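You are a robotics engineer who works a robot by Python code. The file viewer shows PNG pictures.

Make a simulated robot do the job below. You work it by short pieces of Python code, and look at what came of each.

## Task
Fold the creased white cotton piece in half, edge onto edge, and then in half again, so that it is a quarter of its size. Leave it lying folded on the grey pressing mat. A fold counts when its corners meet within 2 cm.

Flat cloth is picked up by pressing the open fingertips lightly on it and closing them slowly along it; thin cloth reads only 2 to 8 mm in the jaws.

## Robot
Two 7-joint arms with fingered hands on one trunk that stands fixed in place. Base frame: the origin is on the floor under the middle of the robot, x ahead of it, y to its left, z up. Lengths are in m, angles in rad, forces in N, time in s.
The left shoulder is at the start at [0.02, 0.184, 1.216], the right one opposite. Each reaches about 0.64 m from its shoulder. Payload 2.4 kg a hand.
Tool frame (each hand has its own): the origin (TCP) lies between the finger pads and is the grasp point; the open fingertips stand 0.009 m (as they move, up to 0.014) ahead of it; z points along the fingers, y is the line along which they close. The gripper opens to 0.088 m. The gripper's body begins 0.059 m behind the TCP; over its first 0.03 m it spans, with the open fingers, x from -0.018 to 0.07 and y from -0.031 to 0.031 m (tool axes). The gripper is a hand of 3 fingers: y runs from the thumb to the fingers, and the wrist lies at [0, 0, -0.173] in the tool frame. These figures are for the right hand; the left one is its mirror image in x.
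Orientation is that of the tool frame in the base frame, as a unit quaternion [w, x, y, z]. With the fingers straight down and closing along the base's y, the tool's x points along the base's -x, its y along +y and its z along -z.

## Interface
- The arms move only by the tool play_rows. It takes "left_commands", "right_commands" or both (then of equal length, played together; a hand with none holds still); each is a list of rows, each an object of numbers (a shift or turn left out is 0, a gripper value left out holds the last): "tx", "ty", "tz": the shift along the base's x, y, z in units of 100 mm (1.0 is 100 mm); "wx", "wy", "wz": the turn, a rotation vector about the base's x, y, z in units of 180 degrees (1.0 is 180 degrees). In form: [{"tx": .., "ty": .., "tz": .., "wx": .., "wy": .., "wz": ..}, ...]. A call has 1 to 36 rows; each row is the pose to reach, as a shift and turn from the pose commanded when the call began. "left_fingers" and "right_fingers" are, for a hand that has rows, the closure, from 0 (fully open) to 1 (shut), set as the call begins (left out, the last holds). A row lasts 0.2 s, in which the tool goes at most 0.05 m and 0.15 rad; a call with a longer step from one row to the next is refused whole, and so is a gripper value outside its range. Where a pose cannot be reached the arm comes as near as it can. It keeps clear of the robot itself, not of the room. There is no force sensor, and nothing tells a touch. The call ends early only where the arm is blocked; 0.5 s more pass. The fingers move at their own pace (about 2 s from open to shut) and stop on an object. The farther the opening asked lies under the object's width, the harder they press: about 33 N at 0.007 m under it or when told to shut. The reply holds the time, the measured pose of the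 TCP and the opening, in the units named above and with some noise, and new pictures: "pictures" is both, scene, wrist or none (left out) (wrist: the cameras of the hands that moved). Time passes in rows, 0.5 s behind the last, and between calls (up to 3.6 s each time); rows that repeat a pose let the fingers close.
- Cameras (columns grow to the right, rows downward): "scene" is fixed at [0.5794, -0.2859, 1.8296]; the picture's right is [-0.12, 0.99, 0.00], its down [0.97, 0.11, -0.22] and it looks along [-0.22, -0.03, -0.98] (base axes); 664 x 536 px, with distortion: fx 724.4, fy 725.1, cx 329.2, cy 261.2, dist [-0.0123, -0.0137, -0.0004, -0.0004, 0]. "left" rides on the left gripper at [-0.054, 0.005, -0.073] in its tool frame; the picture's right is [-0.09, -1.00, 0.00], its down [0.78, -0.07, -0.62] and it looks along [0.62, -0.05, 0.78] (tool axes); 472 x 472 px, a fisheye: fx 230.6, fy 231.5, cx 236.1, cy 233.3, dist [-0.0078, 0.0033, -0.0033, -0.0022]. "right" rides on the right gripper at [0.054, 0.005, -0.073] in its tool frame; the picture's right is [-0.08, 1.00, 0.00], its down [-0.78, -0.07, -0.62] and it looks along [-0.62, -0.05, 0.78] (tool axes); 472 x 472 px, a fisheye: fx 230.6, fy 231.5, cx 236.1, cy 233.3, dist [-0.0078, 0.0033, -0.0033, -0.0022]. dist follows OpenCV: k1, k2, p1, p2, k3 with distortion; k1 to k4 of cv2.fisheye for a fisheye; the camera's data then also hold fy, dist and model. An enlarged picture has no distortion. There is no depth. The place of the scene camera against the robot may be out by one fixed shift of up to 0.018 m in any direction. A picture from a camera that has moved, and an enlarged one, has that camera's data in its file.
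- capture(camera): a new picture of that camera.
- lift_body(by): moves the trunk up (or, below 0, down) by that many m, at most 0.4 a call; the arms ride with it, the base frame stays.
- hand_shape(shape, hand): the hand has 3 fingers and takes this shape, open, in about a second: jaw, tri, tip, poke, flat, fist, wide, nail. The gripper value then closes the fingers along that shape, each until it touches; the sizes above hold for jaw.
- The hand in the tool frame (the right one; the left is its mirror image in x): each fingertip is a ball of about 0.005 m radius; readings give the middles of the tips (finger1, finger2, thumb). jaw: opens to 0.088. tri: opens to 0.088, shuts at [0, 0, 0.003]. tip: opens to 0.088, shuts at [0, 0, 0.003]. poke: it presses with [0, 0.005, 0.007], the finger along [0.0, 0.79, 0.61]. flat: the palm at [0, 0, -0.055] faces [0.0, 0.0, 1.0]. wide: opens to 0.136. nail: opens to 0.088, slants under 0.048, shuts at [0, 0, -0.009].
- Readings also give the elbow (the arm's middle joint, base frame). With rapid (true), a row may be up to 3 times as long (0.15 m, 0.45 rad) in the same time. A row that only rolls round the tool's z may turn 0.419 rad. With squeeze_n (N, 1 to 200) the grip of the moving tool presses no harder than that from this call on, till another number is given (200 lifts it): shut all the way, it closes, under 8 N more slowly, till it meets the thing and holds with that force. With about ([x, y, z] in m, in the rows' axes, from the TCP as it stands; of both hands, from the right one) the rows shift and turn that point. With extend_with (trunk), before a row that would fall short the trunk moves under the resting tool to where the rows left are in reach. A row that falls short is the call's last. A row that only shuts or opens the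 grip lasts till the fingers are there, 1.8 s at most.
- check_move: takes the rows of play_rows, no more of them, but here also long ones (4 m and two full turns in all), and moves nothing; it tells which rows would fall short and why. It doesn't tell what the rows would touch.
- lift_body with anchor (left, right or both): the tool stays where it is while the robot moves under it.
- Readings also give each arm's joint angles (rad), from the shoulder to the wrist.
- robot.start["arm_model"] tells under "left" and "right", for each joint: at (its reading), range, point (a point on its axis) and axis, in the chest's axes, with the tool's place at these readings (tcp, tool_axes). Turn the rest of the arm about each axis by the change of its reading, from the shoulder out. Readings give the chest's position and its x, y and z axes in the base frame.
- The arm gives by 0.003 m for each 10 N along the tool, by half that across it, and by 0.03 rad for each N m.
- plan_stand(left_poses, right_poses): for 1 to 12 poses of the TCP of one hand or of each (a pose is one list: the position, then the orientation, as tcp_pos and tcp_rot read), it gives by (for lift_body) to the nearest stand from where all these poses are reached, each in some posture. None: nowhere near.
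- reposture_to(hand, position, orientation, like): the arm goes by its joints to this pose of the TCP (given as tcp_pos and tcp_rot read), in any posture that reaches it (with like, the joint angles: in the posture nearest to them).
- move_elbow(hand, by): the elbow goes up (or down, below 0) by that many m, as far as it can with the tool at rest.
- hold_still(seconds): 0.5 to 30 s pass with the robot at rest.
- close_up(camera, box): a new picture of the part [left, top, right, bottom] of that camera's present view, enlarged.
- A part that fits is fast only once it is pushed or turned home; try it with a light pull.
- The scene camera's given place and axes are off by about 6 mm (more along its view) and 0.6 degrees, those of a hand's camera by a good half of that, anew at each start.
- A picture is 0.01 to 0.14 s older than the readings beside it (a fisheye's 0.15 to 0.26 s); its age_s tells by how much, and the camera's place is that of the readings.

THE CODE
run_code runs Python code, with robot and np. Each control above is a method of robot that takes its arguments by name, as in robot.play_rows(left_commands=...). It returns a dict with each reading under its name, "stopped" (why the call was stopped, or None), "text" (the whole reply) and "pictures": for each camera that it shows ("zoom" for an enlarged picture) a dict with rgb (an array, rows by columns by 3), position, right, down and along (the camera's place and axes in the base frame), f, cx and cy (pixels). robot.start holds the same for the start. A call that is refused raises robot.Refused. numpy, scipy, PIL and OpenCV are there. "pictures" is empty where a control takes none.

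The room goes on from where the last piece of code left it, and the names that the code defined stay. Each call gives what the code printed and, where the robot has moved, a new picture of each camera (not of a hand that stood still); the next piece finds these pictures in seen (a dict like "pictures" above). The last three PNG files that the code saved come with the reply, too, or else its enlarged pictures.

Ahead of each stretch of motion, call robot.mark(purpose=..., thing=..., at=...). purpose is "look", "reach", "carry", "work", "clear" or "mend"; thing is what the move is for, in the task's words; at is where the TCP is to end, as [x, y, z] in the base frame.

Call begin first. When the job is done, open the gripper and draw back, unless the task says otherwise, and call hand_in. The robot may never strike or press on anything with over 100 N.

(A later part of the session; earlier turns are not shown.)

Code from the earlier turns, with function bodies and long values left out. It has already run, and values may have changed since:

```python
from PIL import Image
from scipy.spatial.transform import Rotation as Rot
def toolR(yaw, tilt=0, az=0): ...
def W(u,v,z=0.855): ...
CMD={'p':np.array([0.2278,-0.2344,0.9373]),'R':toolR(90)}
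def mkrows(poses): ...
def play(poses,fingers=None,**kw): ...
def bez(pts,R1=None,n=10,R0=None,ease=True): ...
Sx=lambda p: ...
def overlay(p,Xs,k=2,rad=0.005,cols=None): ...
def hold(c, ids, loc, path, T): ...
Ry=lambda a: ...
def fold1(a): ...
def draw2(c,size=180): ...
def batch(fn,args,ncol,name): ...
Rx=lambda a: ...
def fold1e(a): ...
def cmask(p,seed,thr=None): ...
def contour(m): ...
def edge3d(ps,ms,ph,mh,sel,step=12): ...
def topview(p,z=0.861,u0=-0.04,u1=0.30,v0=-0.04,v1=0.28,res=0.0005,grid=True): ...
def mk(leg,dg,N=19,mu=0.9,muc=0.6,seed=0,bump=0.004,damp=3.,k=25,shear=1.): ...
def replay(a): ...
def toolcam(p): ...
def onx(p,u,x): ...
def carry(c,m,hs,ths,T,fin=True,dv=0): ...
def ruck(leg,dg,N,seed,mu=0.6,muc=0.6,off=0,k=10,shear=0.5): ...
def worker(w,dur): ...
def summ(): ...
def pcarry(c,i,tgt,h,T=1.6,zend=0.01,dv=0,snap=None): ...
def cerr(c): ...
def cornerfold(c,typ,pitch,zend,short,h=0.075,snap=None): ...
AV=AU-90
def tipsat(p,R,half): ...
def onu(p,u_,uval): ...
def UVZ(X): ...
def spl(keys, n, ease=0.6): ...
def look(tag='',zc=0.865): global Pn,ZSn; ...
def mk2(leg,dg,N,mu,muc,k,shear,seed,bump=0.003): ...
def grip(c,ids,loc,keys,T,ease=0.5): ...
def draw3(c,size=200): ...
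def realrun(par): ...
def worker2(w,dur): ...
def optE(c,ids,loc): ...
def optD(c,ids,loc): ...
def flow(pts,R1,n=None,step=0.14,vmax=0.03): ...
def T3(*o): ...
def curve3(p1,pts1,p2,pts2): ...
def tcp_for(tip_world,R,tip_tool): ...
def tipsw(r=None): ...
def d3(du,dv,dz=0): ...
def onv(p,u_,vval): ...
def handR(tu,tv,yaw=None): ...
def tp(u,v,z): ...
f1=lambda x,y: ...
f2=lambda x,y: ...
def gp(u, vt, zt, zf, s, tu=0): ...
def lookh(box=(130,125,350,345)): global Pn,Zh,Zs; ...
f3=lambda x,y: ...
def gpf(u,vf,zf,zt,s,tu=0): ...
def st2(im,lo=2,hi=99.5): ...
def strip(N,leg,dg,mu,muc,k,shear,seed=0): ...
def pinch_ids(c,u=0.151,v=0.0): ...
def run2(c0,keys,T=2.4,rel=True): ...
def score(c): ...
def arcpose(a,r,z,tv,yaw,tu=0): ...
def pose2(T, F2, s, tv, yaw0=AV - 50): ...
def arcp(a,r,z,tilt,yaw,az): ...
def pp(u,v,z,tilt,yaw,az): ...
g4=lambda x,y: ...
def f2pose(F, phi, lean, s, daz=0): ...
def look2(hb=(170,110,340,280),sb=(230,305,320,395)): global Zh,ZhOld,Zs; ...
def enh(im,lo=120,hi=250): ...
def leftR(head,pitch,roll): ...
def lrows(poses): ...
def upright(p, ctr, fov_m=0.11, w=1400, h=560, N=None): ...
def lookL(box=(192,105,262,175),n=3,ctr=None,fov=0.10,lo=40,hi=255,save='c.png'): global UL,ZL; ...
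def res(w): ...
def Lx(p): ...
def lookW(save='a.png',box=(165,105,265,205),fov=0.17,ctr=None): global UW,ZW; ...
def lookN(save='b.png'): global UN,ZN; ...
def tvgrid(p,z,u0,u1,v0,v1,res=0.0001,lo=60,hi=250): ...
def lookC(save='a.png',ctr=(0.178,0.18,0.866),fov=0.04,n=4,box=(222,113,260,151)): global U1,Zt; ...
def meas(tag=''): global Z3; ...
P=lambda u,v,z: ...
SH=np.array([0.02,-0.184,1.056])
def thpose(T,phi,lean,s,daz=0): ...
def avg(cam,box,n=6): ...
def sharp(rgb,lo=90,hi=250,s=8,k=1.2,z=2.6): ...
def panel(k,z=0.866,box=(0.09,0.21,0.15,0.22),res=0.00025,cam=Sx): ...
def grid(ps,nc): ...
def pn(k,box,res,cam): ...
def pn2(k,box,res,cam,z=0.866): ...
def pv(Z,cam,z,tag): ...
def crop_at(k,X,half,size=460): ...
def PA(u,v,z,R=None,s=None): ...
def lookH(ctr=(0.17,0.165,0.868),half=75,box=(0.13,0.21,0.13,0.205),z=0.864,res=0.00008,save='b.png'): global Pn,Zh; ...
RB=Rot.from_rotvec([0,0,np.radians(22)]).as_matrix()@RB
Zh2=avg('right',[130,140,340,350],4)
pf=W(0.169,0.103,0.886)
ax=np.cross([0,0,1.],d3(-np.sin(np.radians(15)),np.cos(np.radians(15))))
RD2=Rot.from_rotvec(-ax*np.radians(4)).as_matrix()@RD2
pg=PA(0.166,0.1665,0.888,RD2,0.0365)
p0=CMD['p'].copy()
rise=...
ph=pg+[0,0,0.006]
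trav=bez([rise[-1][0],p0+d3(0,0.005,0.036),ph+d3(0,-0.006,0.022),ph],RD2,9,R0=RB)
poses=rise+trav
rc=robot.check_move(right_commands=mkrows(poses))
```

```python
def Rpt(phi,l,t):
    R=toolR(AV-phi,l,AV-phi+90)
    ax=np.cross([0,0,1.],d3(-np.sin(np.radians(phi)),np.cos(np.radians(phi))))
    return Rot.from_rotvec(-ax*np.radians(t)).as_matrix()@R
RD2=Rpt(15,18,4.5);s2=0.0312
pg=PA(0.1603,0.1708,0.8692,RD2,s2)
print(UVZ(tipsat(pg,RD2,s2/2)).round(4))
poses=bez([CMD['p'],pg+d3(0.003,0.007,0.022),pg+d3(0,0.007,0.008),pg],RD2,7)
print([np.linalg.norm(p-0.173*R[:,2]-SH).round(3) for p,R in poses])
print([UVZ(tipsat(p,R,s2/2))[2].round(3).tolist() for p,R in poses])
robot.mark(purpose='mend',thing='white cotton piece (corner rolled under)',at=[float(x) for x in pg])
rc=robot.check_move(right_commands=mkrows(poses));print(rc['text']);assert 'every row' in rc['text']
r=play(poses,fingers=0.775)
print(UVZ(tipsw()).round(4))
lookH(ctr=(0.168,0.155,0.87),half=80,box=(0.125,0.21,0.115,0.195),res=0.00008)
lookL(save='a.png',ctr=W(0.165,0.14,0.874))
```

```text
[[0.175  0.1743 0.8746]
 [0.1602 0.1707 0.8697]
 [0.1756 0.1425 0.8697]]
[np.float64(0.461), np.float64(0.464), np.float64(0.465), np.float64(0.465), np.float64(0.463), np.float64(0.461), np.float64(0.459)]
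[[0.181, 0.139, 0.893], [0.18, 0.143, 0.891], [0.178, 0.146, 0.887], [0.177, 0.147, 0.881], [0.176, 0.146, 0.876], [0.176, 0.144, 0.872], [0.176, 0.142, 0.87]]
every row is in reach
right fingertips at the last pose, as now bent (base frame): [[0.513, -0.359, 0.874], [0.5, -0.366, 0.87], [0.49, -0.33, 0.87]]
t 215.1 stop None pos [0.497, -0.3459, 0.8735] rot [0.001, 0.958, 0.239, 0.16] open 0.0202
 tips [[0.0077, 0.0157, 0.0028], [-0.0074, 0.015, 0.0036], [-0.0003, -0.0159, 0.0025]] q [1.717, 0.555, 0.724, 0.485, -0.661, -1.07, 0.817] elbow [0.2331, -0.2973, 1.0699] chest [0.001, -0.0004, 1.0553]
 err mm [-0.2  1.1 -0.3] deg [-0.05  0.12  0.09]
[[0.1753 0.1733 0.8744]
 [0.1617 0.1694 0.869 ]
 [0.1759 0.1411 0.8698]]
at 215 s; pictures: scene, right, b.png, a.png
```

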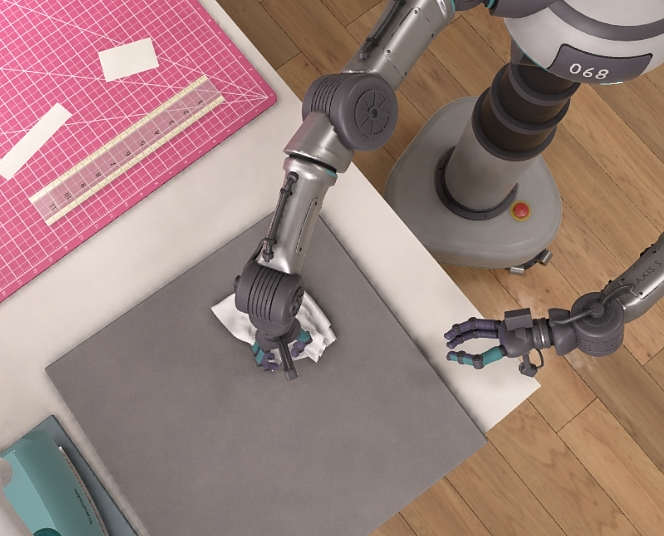

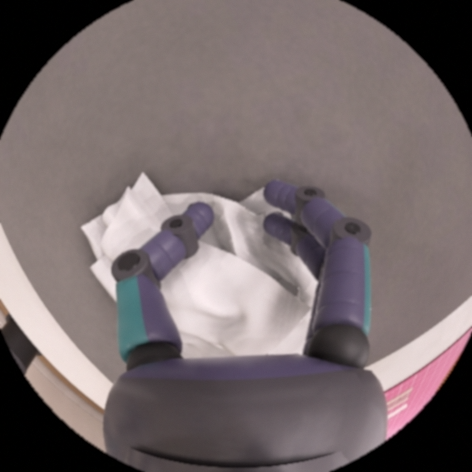

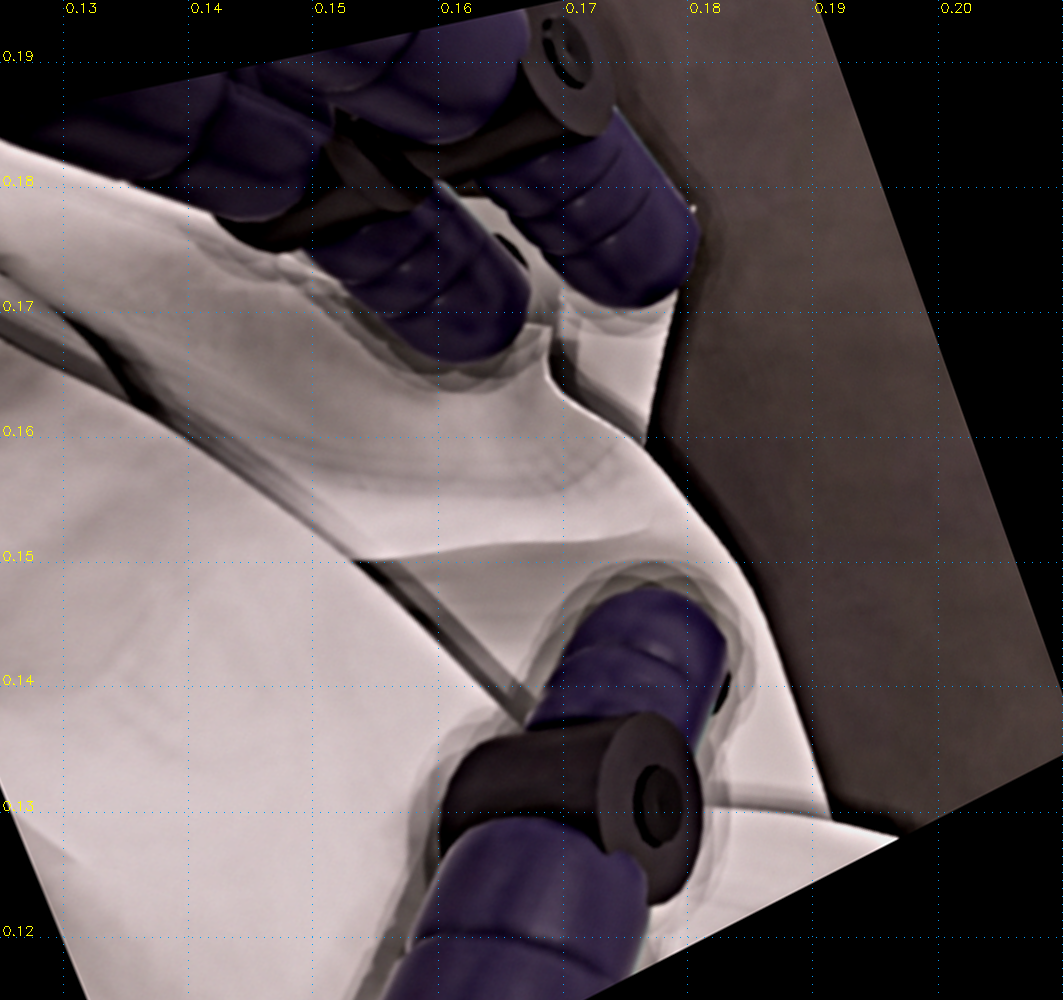

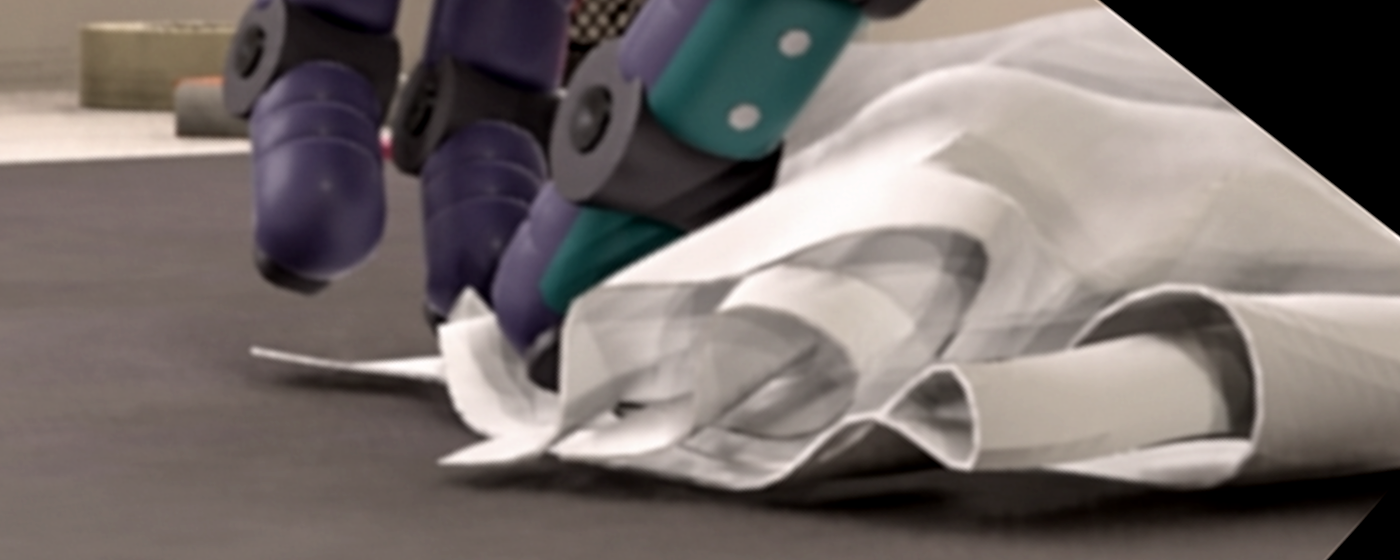

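```python
p0=CMD['p'].copy()
r=play([(p0+d3(-0.0005,-0.001,-0.0003),RD2),(p0+d3(-0.001,-0.0015,0.0),RD2),(p0+d3(-0.001,-0.0015,0.0004),RD2)],fingers=1.0,squeeze_n=20)
print(UVZ(tipsw()).round(4))
lookH(ctr=(0.168,0.155,0.87),half=80,box=(0.125,0.21,0.115,0.195),res=0.00008)
lookL(save='a.png',ctr=W(0.165,0.14,0.874))
```

```text
t 216.2 stop None pos [0.4959, -0.3462, 0.8739] rot [0.001, 0.958, 0.239, 0.161] open 0.0
 tips [[0.0081, 0.0045, 0.0038], [-0.0079, 0.0031, 0.004], [-0.0004, -0.0036, 0.0031]] q [1.738, 0.569, 0.716, 0.529, -0.67, -1.052, 0.833] elbow [0.2305, -0.3001, 1.0713] chest [0.0011, -0.0003, 1.0553]
 err mm [ 0.5  0.4 -0.3] deg [-0.03  0.01  0.09]
[[0.1778 0.1623 0.8731]
 [0.1634 0.1574 0.8679]
 [0.1718 0.1525 0.8706]]
at 216 s; pictures: scene, right, b.png, a.png
```

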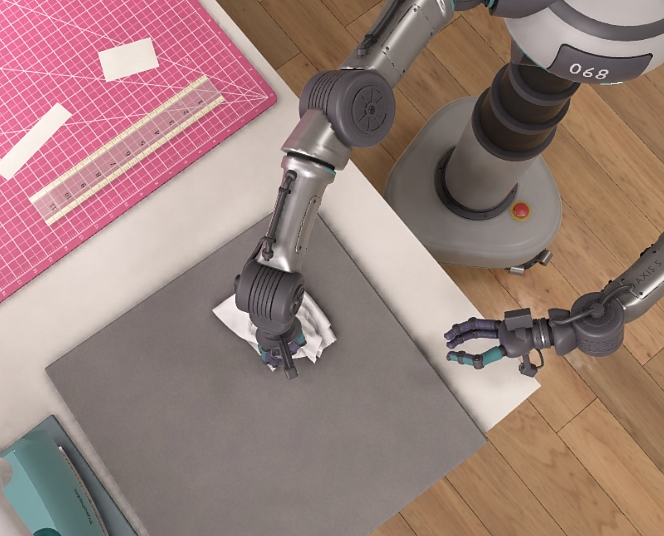

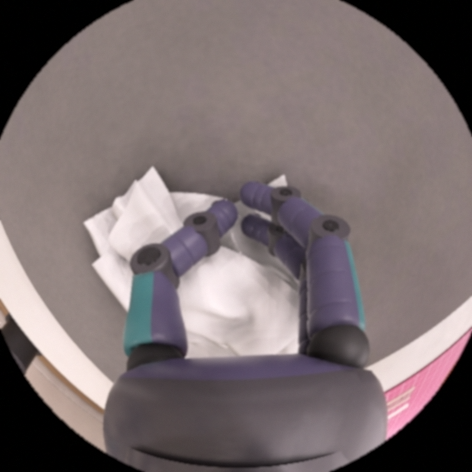

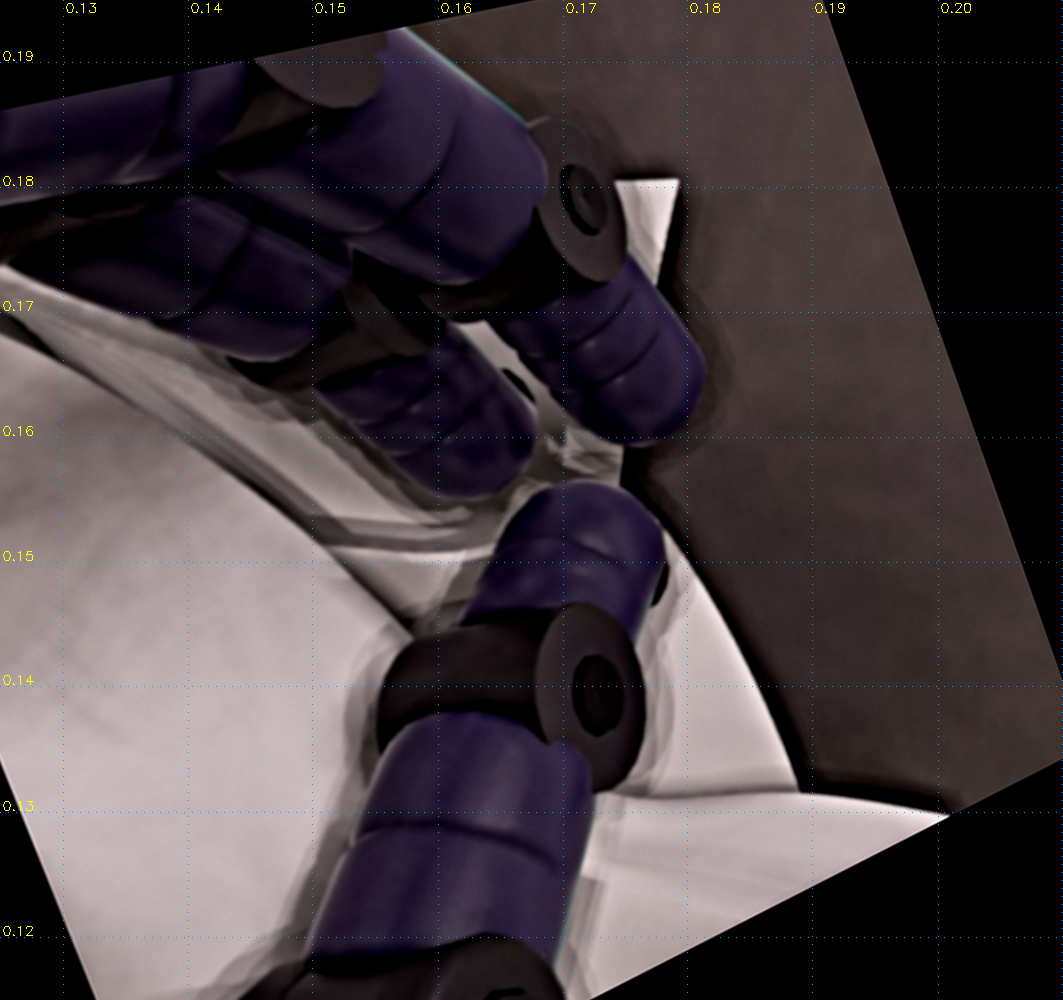

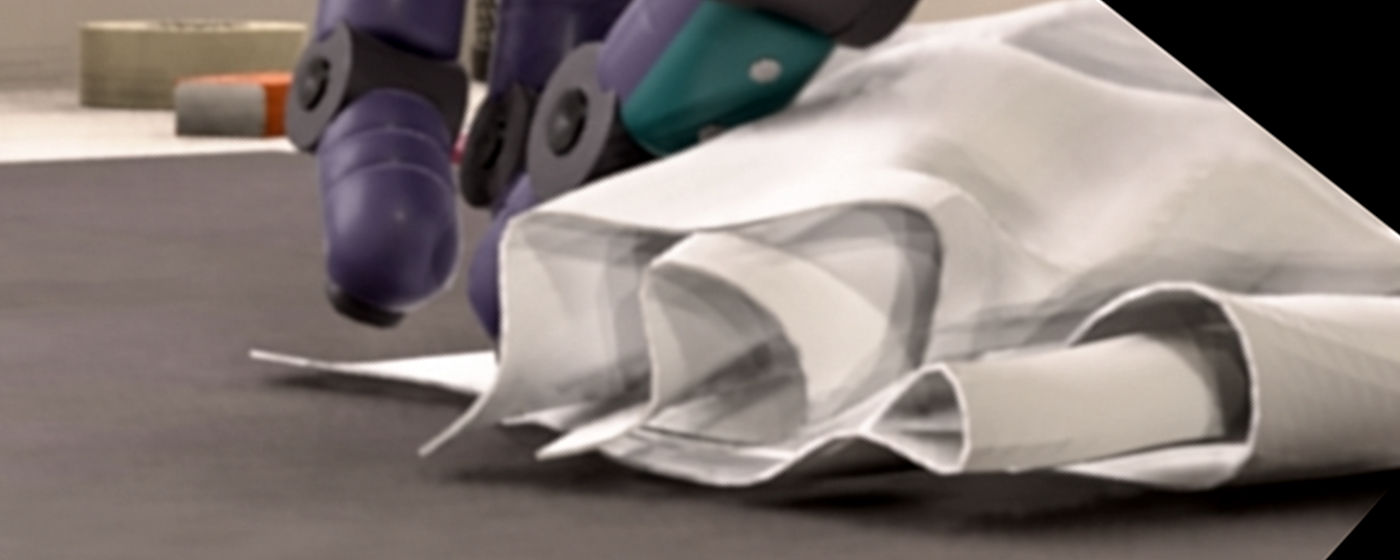

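```python
Zh2=avg('right',[215,185,315,285],6)
Image.fromarray(sharp(Zh2['rgb'],30,230,8,1.0,2.4)).save('a.png')
meas()
```

```text
at 216 s; pictures: a.png, b.png
```

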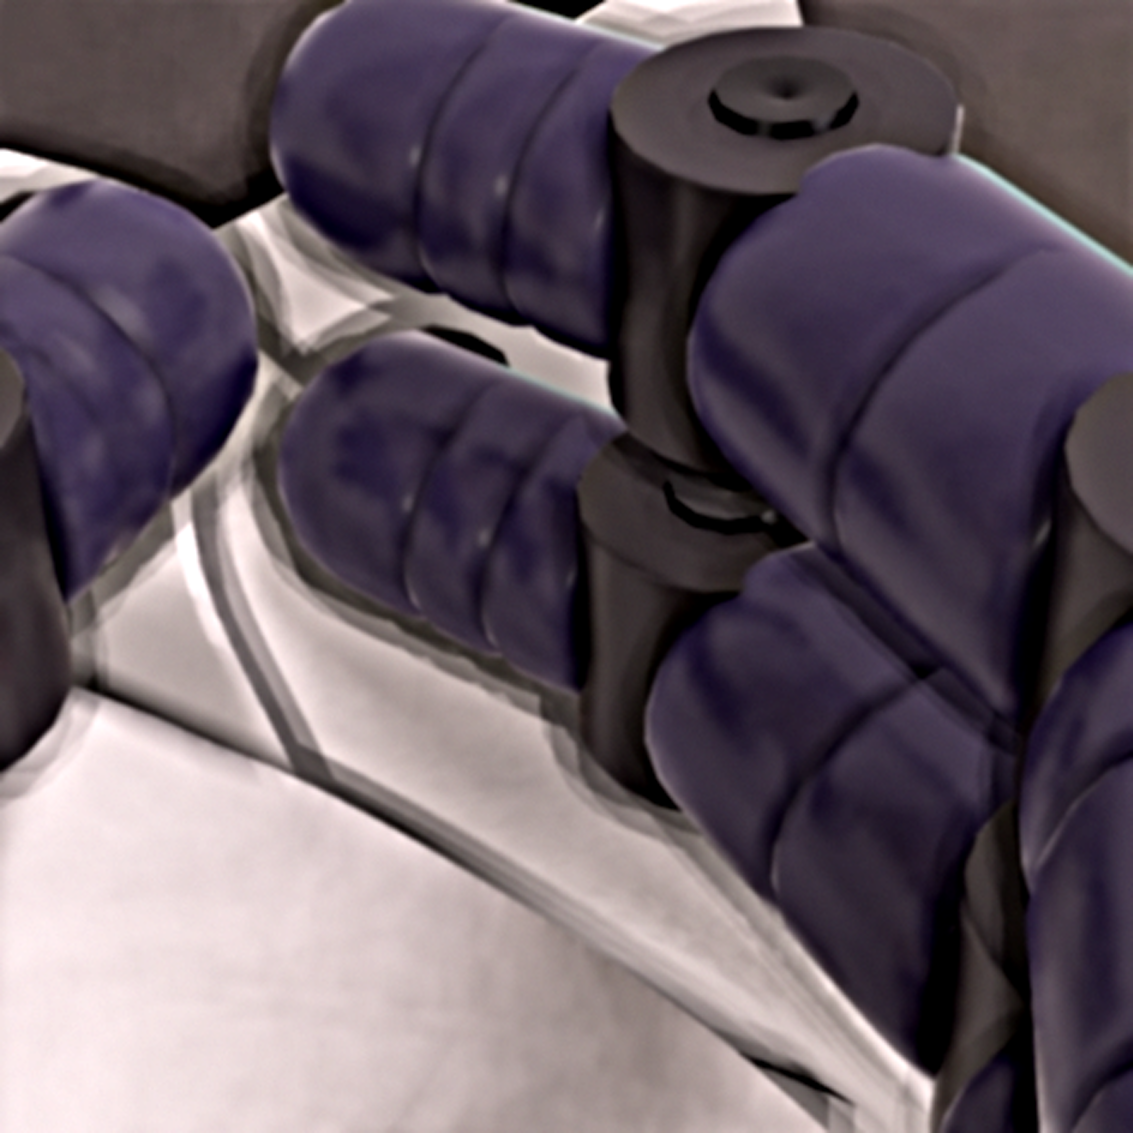

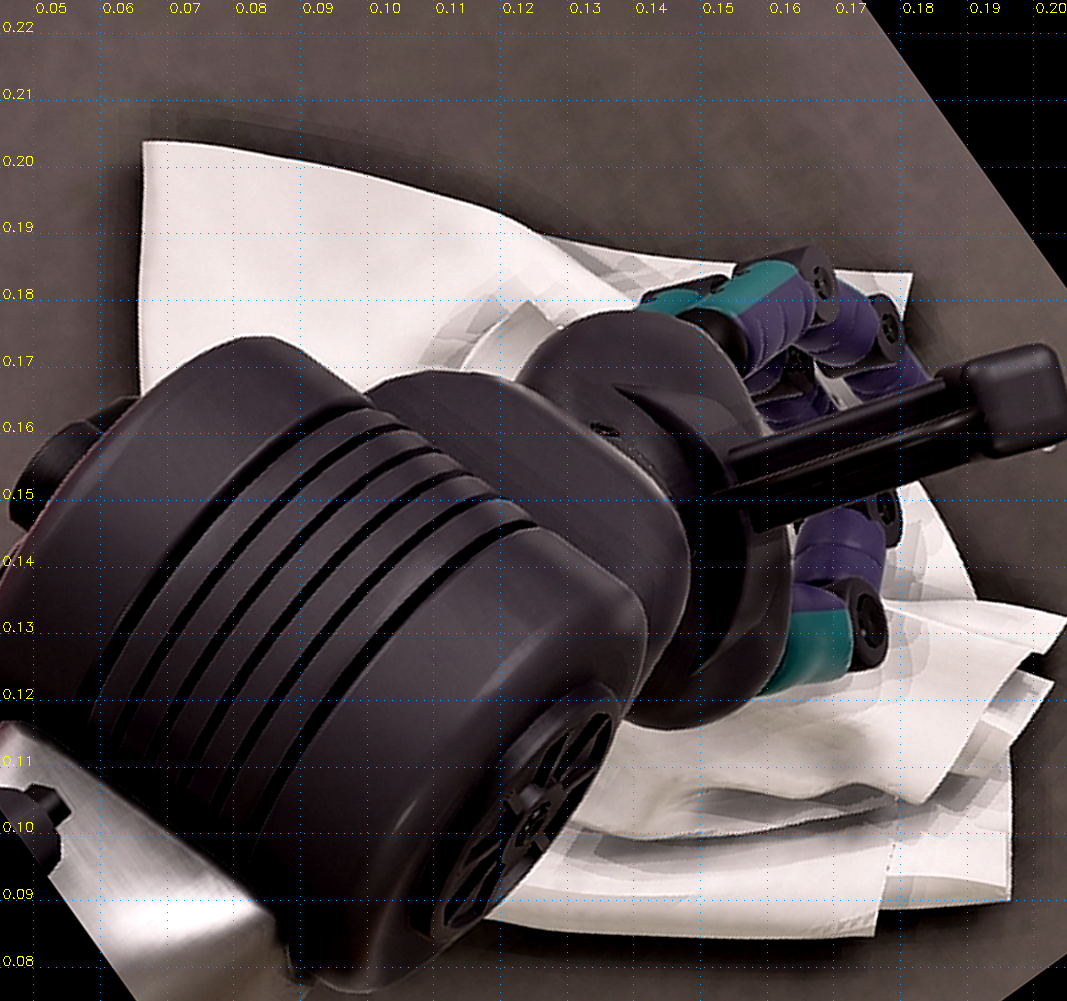

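```python
p0=CMD['p'].copy()
robot.mark(purpose='mend',thing='white cotton piece (corner rolled under)',at=[float(x) for x in p0+d3(0,0.002,0.022)])
r=play([(p0+d3(0,0,0.006),RD2),(p0+d3(0,0.001,0.014),RD2)])
r=play([(p0+d3(0,0.002,0.020),RD2),(p0+d3(0,0.002,0.022),RD2),(p0+d3(0,0.002,0.022),RD2)],fingers=0.62)
print(UVZ(tipsw()).round(4))
lookH(ctr=(0.160,0.16,0.87),half=80,box=(0.11,0.205,0.12,0.2),res=0.00009)
lookC('a.png',ctr=(0.165,0.16,0.868),fov=0.05,n=6,box=(204,108,252,156))
```

```text
t 217.2 stop None pos [0.4959, -0.3479, 0.8872] rot [0.001, 0.958, 0.239, 0.161] open 0.0
 tips [[0.0083, -0.0116, -0.0031], [-0.0085, -0.0124, -0.0028], [-0.0001, 0.0178, -0.0109]] q [1.768, 0.565, 0.709, 0.522, -0.67, -1.087, 0.834] elbow [0.2278, -0.2989, 1.078] chest [0.0011, -0.0003, 1.0553]
 err mm [-0.2 -0.6 -1. ] deg [-0.03  0.01  0.09]
t 218.3 stop None pos [0.496, -0.3477, 0.8961] rot [0.001, 0.958, 0.239, 0.161] open 0.0316
 tips [[0.0076, 0.0215, 0.0038], [-0.0078, 0.0203, 0.004], [0.0, -0.0226, 0.003]] q [1.784, 0.564, 0.705, 0.511, -0.668, -1.108, 0.833] elbow [0.2276, -0.2975, 1.0828] chest [0.0011, -0.0003, 1.0553]
 err mm [-0.8  0.4 -0.1] deg [-0.03  0.01  0.09]
[[0.172  0.1797 0.8965]
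 [0.1581 0.1752 0.8915]
 [0.1761 0.1354 0.8915]]
at 218 s; pictures: scene, right, b.png, a.png
```

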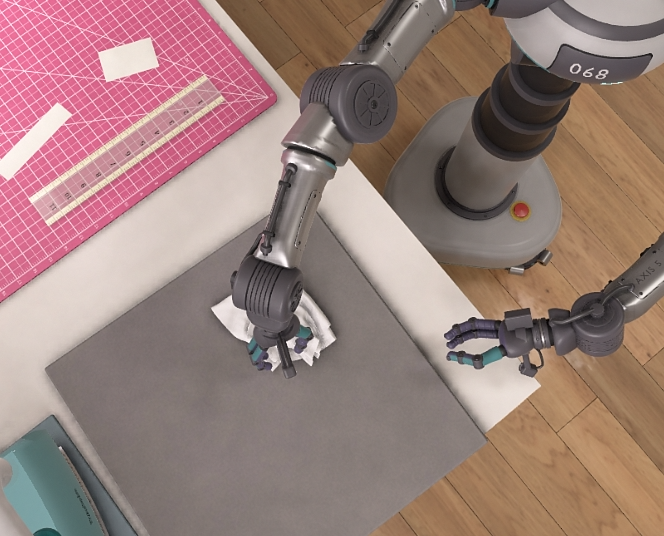

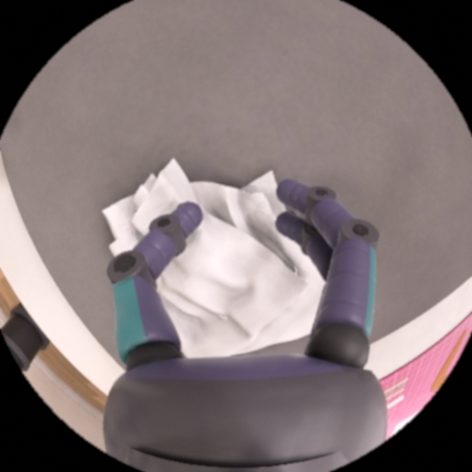

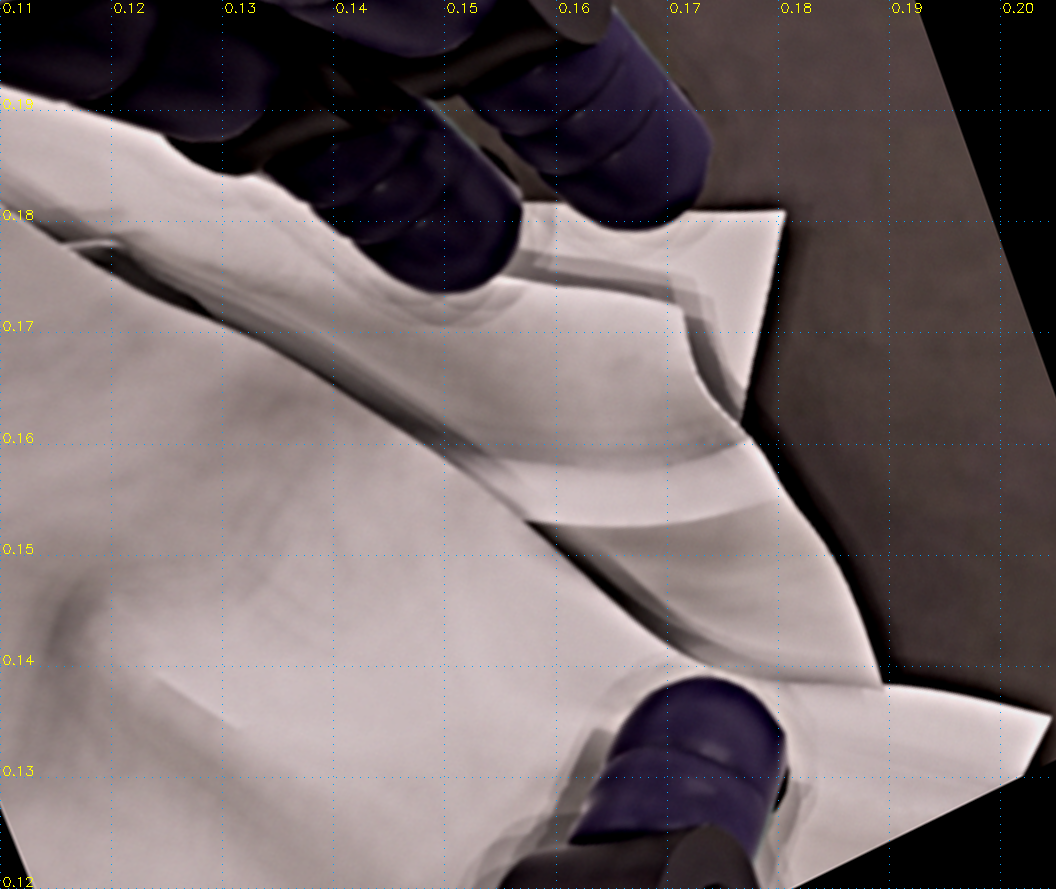

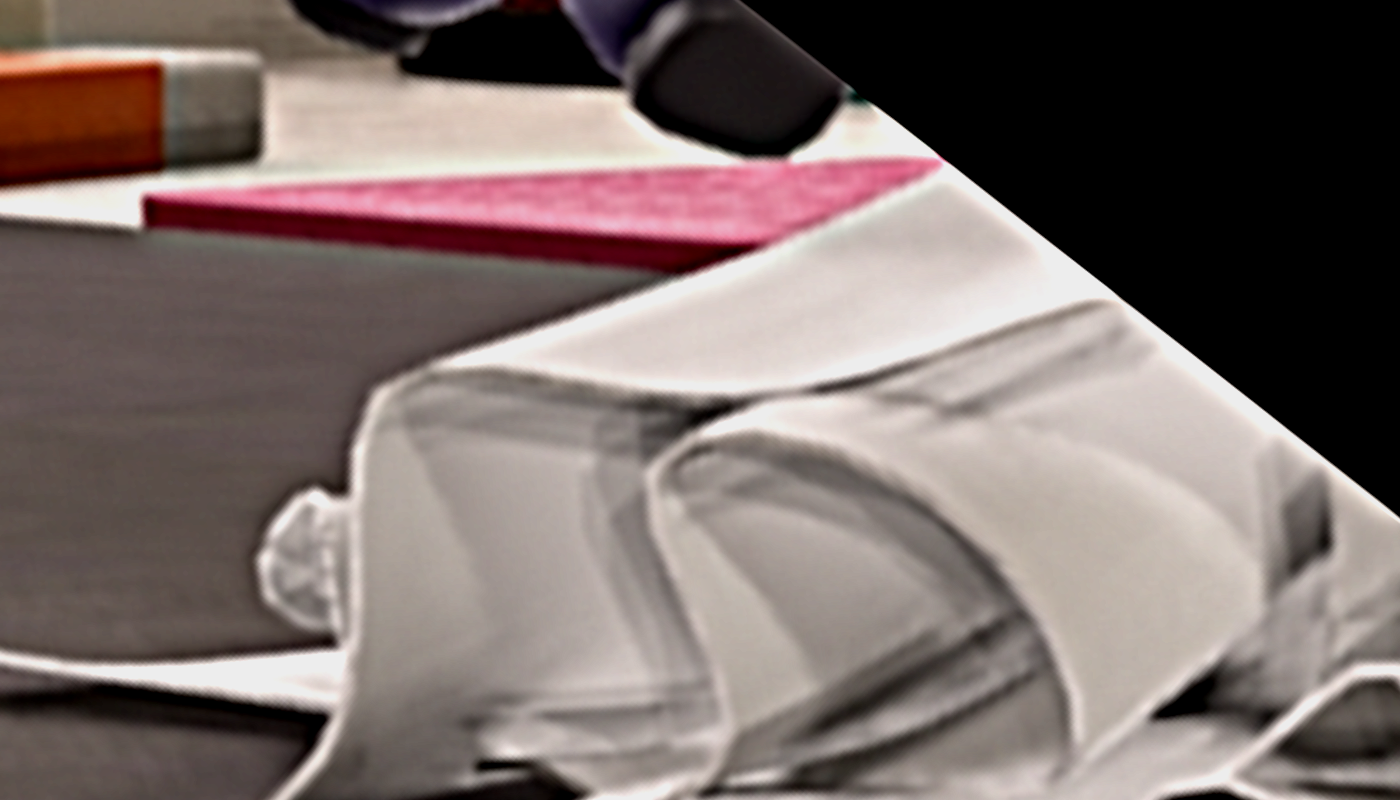

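```python
s3=0.043
def PT(u,v,z,R,s): return tcp_for(W(u,v,z),R,[0,-s/2,0.003])
Ra=Rpt(15,17,10);Rb=Rpt(15,15,4.5)
p1=PT(0.176,0.1475,0.880,Ra,s3);p2=PT(0.177,0.143,0.8715,Ra,s3);p3=PT(0.179,0.128,0.870,Ra,s3);p4=PT(0.179,0.1255,0.8672,Rb,s3)
poses=bez([CMD['p'],p1+[0,0,0.008],p1],Ra,3,ease=False)+[(p2,Ra),((p2+p3)/2,Ra),(p3,Ra)]+bez([p3,p4],Rb,2,R0=Ra,ease=False)
print([np.linalg.norm(p-0.173*R[:,2]-SH).round(3) for p,R in poses])
for p,R in poses: print(UVZ(tipsat(p,R,s3/2)).round(4).tolist())
robot.mark(purpose='mend',thing='white cotton piece (corner rolled under)',at=[float(x) for x in p4])
rc=robot.check_move(right_commands=mkrows(poses));print(rc['text']);assert 'every row' in rc['text']
r=play(poses,squeeze_n=12)
print(UVZ(tipsw()).round(4))
lookH(ctr=(0.168,0.15,0.87),half=90,box=(0.125,0.21,0.105,0.195),res=0.00009)
lookL(save='a.png',ctr=W(0.165,0.14,0.874))
```

```text
[np.float64(0.46), np.float64(0.46), np.float64(0.458), np.float64(0.454), np.float64(0.448), np.float64(0.442), np.float64(0.449), np.float64(0.455)]
[[0.1725, 0.1858, 0.8963], [0.1576, 0.1824, 0.8915], [0.1761, 0.1428, 0.8892]]
[[0.1725, 0.189, 0.8938], [0.1576, 0.1857, 0.889], [0.1761, 0.1462, 0.8853]]
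[[0.1725, 0.19, 0.8898], [0.1575, 0.1868, 0.8852], [0.176, 0.1475, 0.88]]
[[0.1735, 0.1855, 0.8813], [0.1585, 0.1823, 0.8767], [0.177, 0.143, 0.8715]]
[[0.1745, 0.178, 0.8805], [0.1595, 0.1748, 0.8759], [0.178, 0.1355, 0.8708]]
[[0.1755, 0.1705, 0.8798], [0.1605, 0.1673, 0.8752], [0.179, 0.128, 0.87]]
[[0.1755, 0.1697, 0.8762], [0.1605, 0.1662, 0.8718], [0.179, 0.1267, 0.8686]]
[[0.1754, 0.1687, 0.8726], [0.1604, 0.1651, 0.8685], [0.179, 0.1255, 0.8672]]
every row is in reach
right fingertips at the last pose, as now bent (base frame): [[0.509, -0.353, 0.872], [0.495, -0.359, 0.868], [0.482, -0.317, 0.867]]
t 220.4 stop None pos [0.4909, -0.3375, 0.8729] rot [0.006, 0.962, 0.237, 0.137] open 0.0322
 tips [[0.0076, 0.0215, 0.0038], [-0.0076, 0.0219, 0.0039], [0.0, -0.0211, 0.0017]] q [1.772, 0.55, 0.658, 0.592, -0.677, -1.056, 0.897] elbow [0.2302, -0.2954, 1.0778] chest [0.001, -0.0002, 1.0553]
 err mm [-0.2 -0.2  1.1] deg [ 0.17 -0.08 -0.1 ]
[[0.1749 0.1688 0.8729]
 [0.1606 0.1656 0.8688]
 [0.1784 0.1257 0.8697]]
at 220 s; pictures: scene, right, b.png, a.png
```

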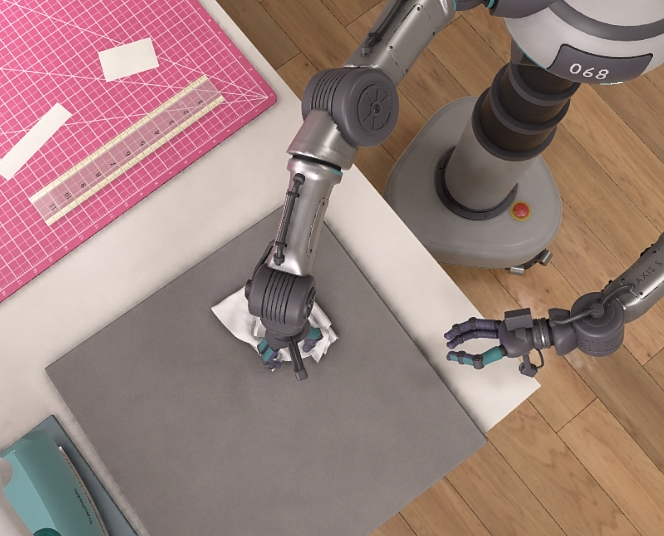

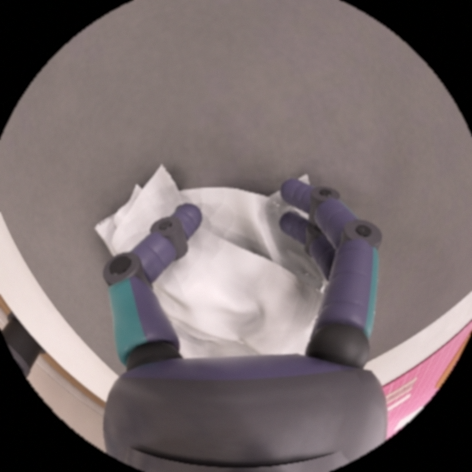

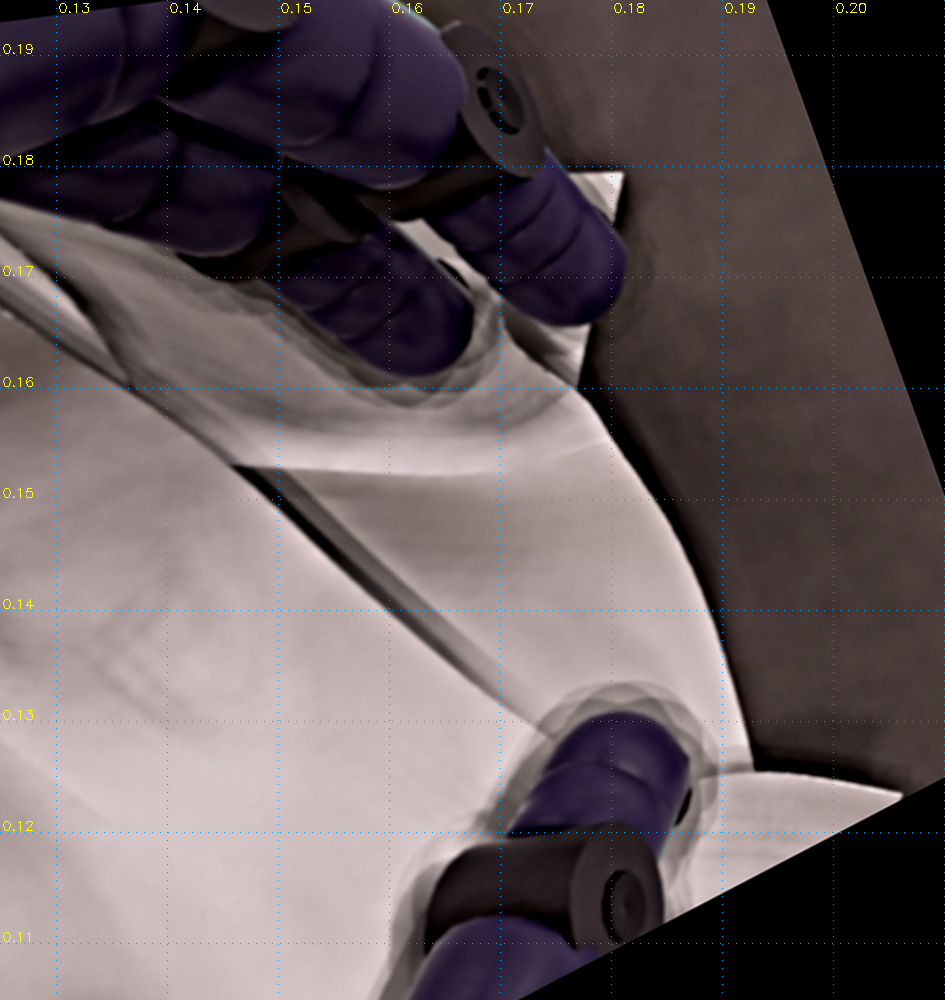

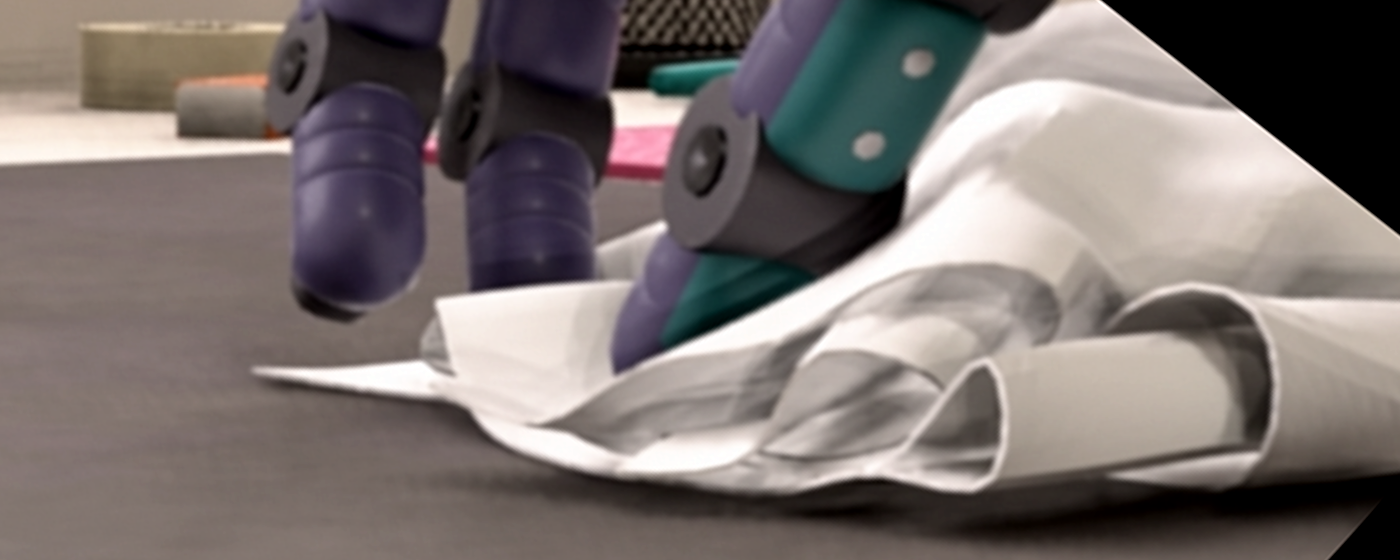

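```python
p0=CMD['p'].copy()
r=play([(p0+d3(-0.0015,-0.003,0.0),Rb),(p0+d3(-0.0025,-0.0045,0.0003),Rb),(p0+d3(-0.0025,-0.0045,0.0008),Rb),(p0+d3(-0.0025,-0.0045,0.001),Rb)],fingers=1.0,squeeze_n=12)
print(UVZ(tipsw()).round(4))
lookH(ctr=(0.168,0.15,0.87),half=90,box=(0.125,0.21,0.105,0.195),res=0.00009)
lookL(save='a.png',ctr=W(0.165,0.14,0.874))
```

```text
t 221.7 stop None pos [0.4853, -0.3343, 0.8741] rot [0.008, 0.962, 0.237, 0.137] open 0.0011
 tips [[0.0083, 0.0048, 0.0035], [-0.0076, 0.011, 0.0042], [0.0003, -0.0065, 0.0023]] q [1.829, 0.585, 0.627, 0.712, -0.703, -1.007, 0.944] elbow [0.2268, -0.3035, 1.09] chest [0.0009, -0.0003, 1.0553]
 err mm [-0.9  1.4  1.3] deg [-0.05 -0.14 -0.13]
[[0.1778 0.1467 0.8733]
 [0.1615 0.1491 0.869 ]
 [0.173  0.1338 0.8714]]
at 223 s; pictures: scene, right, b.png, a.png
```

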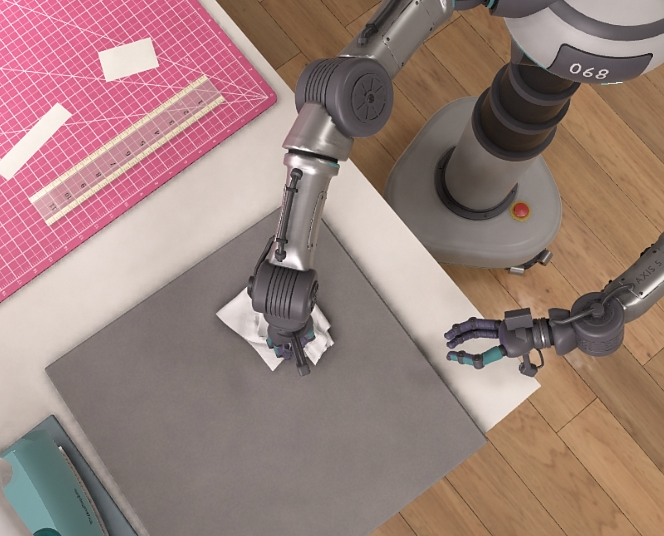

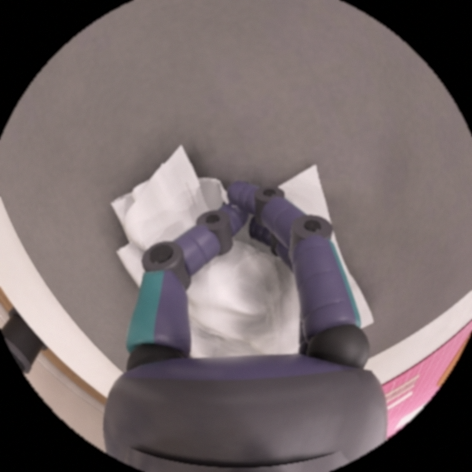

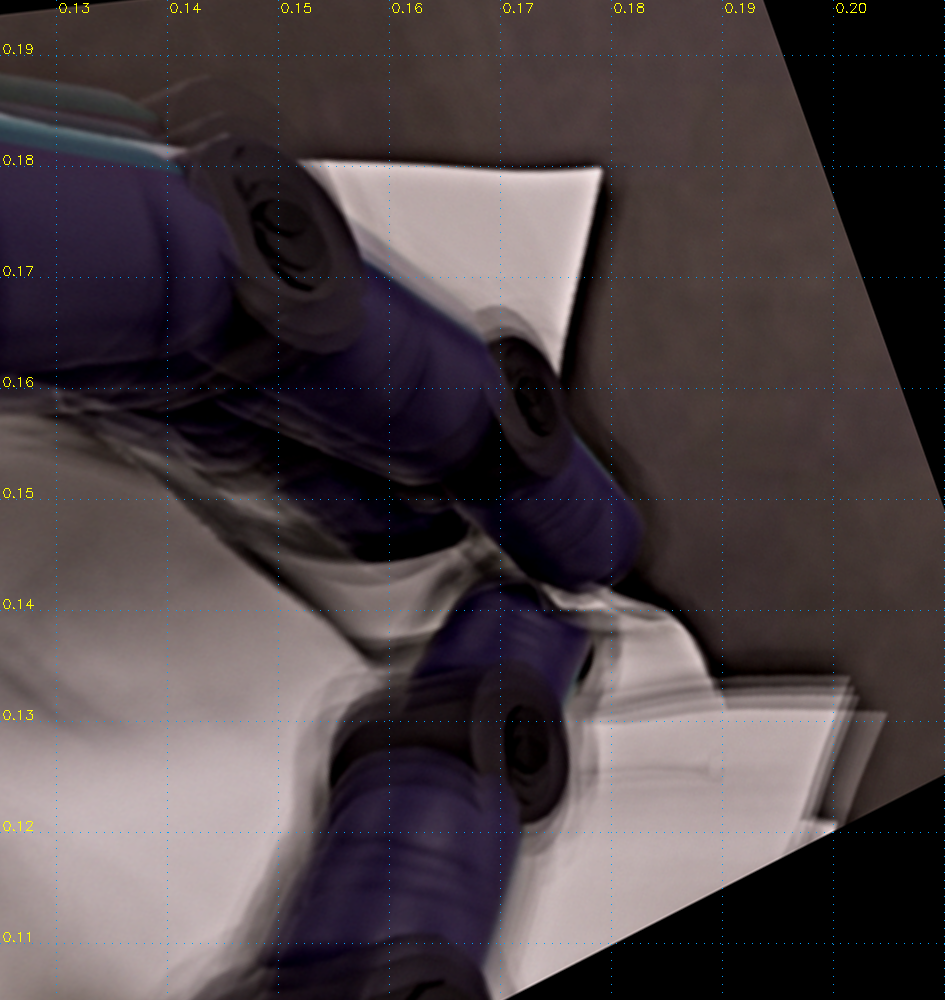

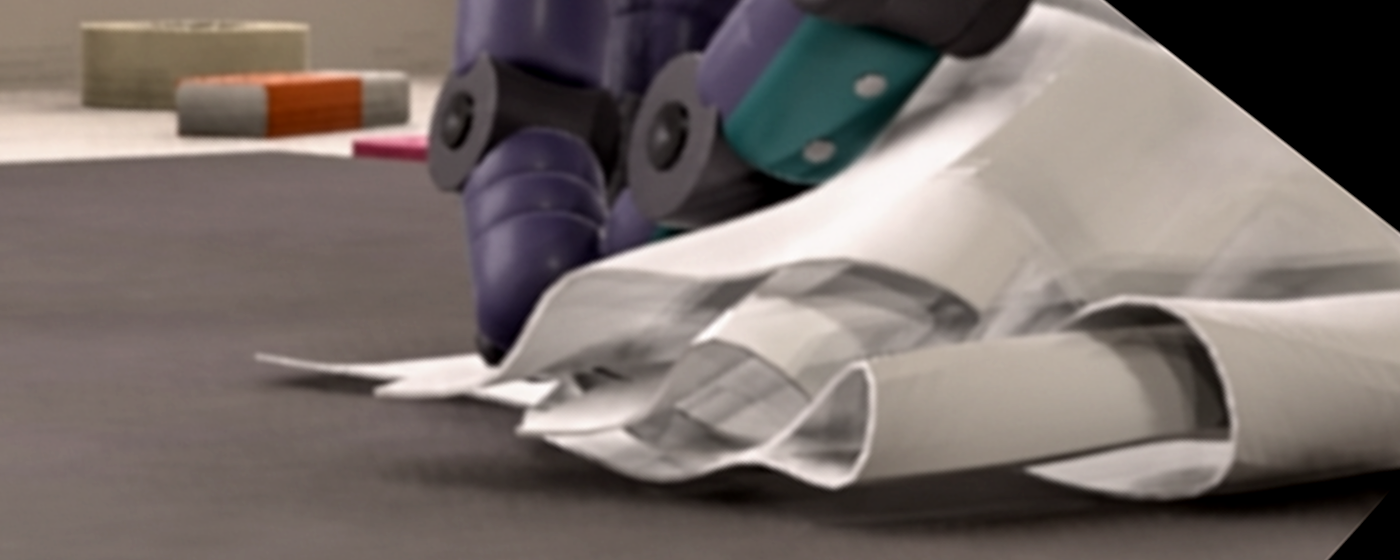

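```python
Zh2=avg('right',[195,175,295,275],6)
Image.fromarray(sharp(Zh2['rgb'],20,230,8,1.0,2.4)).save('a.png')
meas()
```

```text
at 223 s; pictures: a.png, b.png
```

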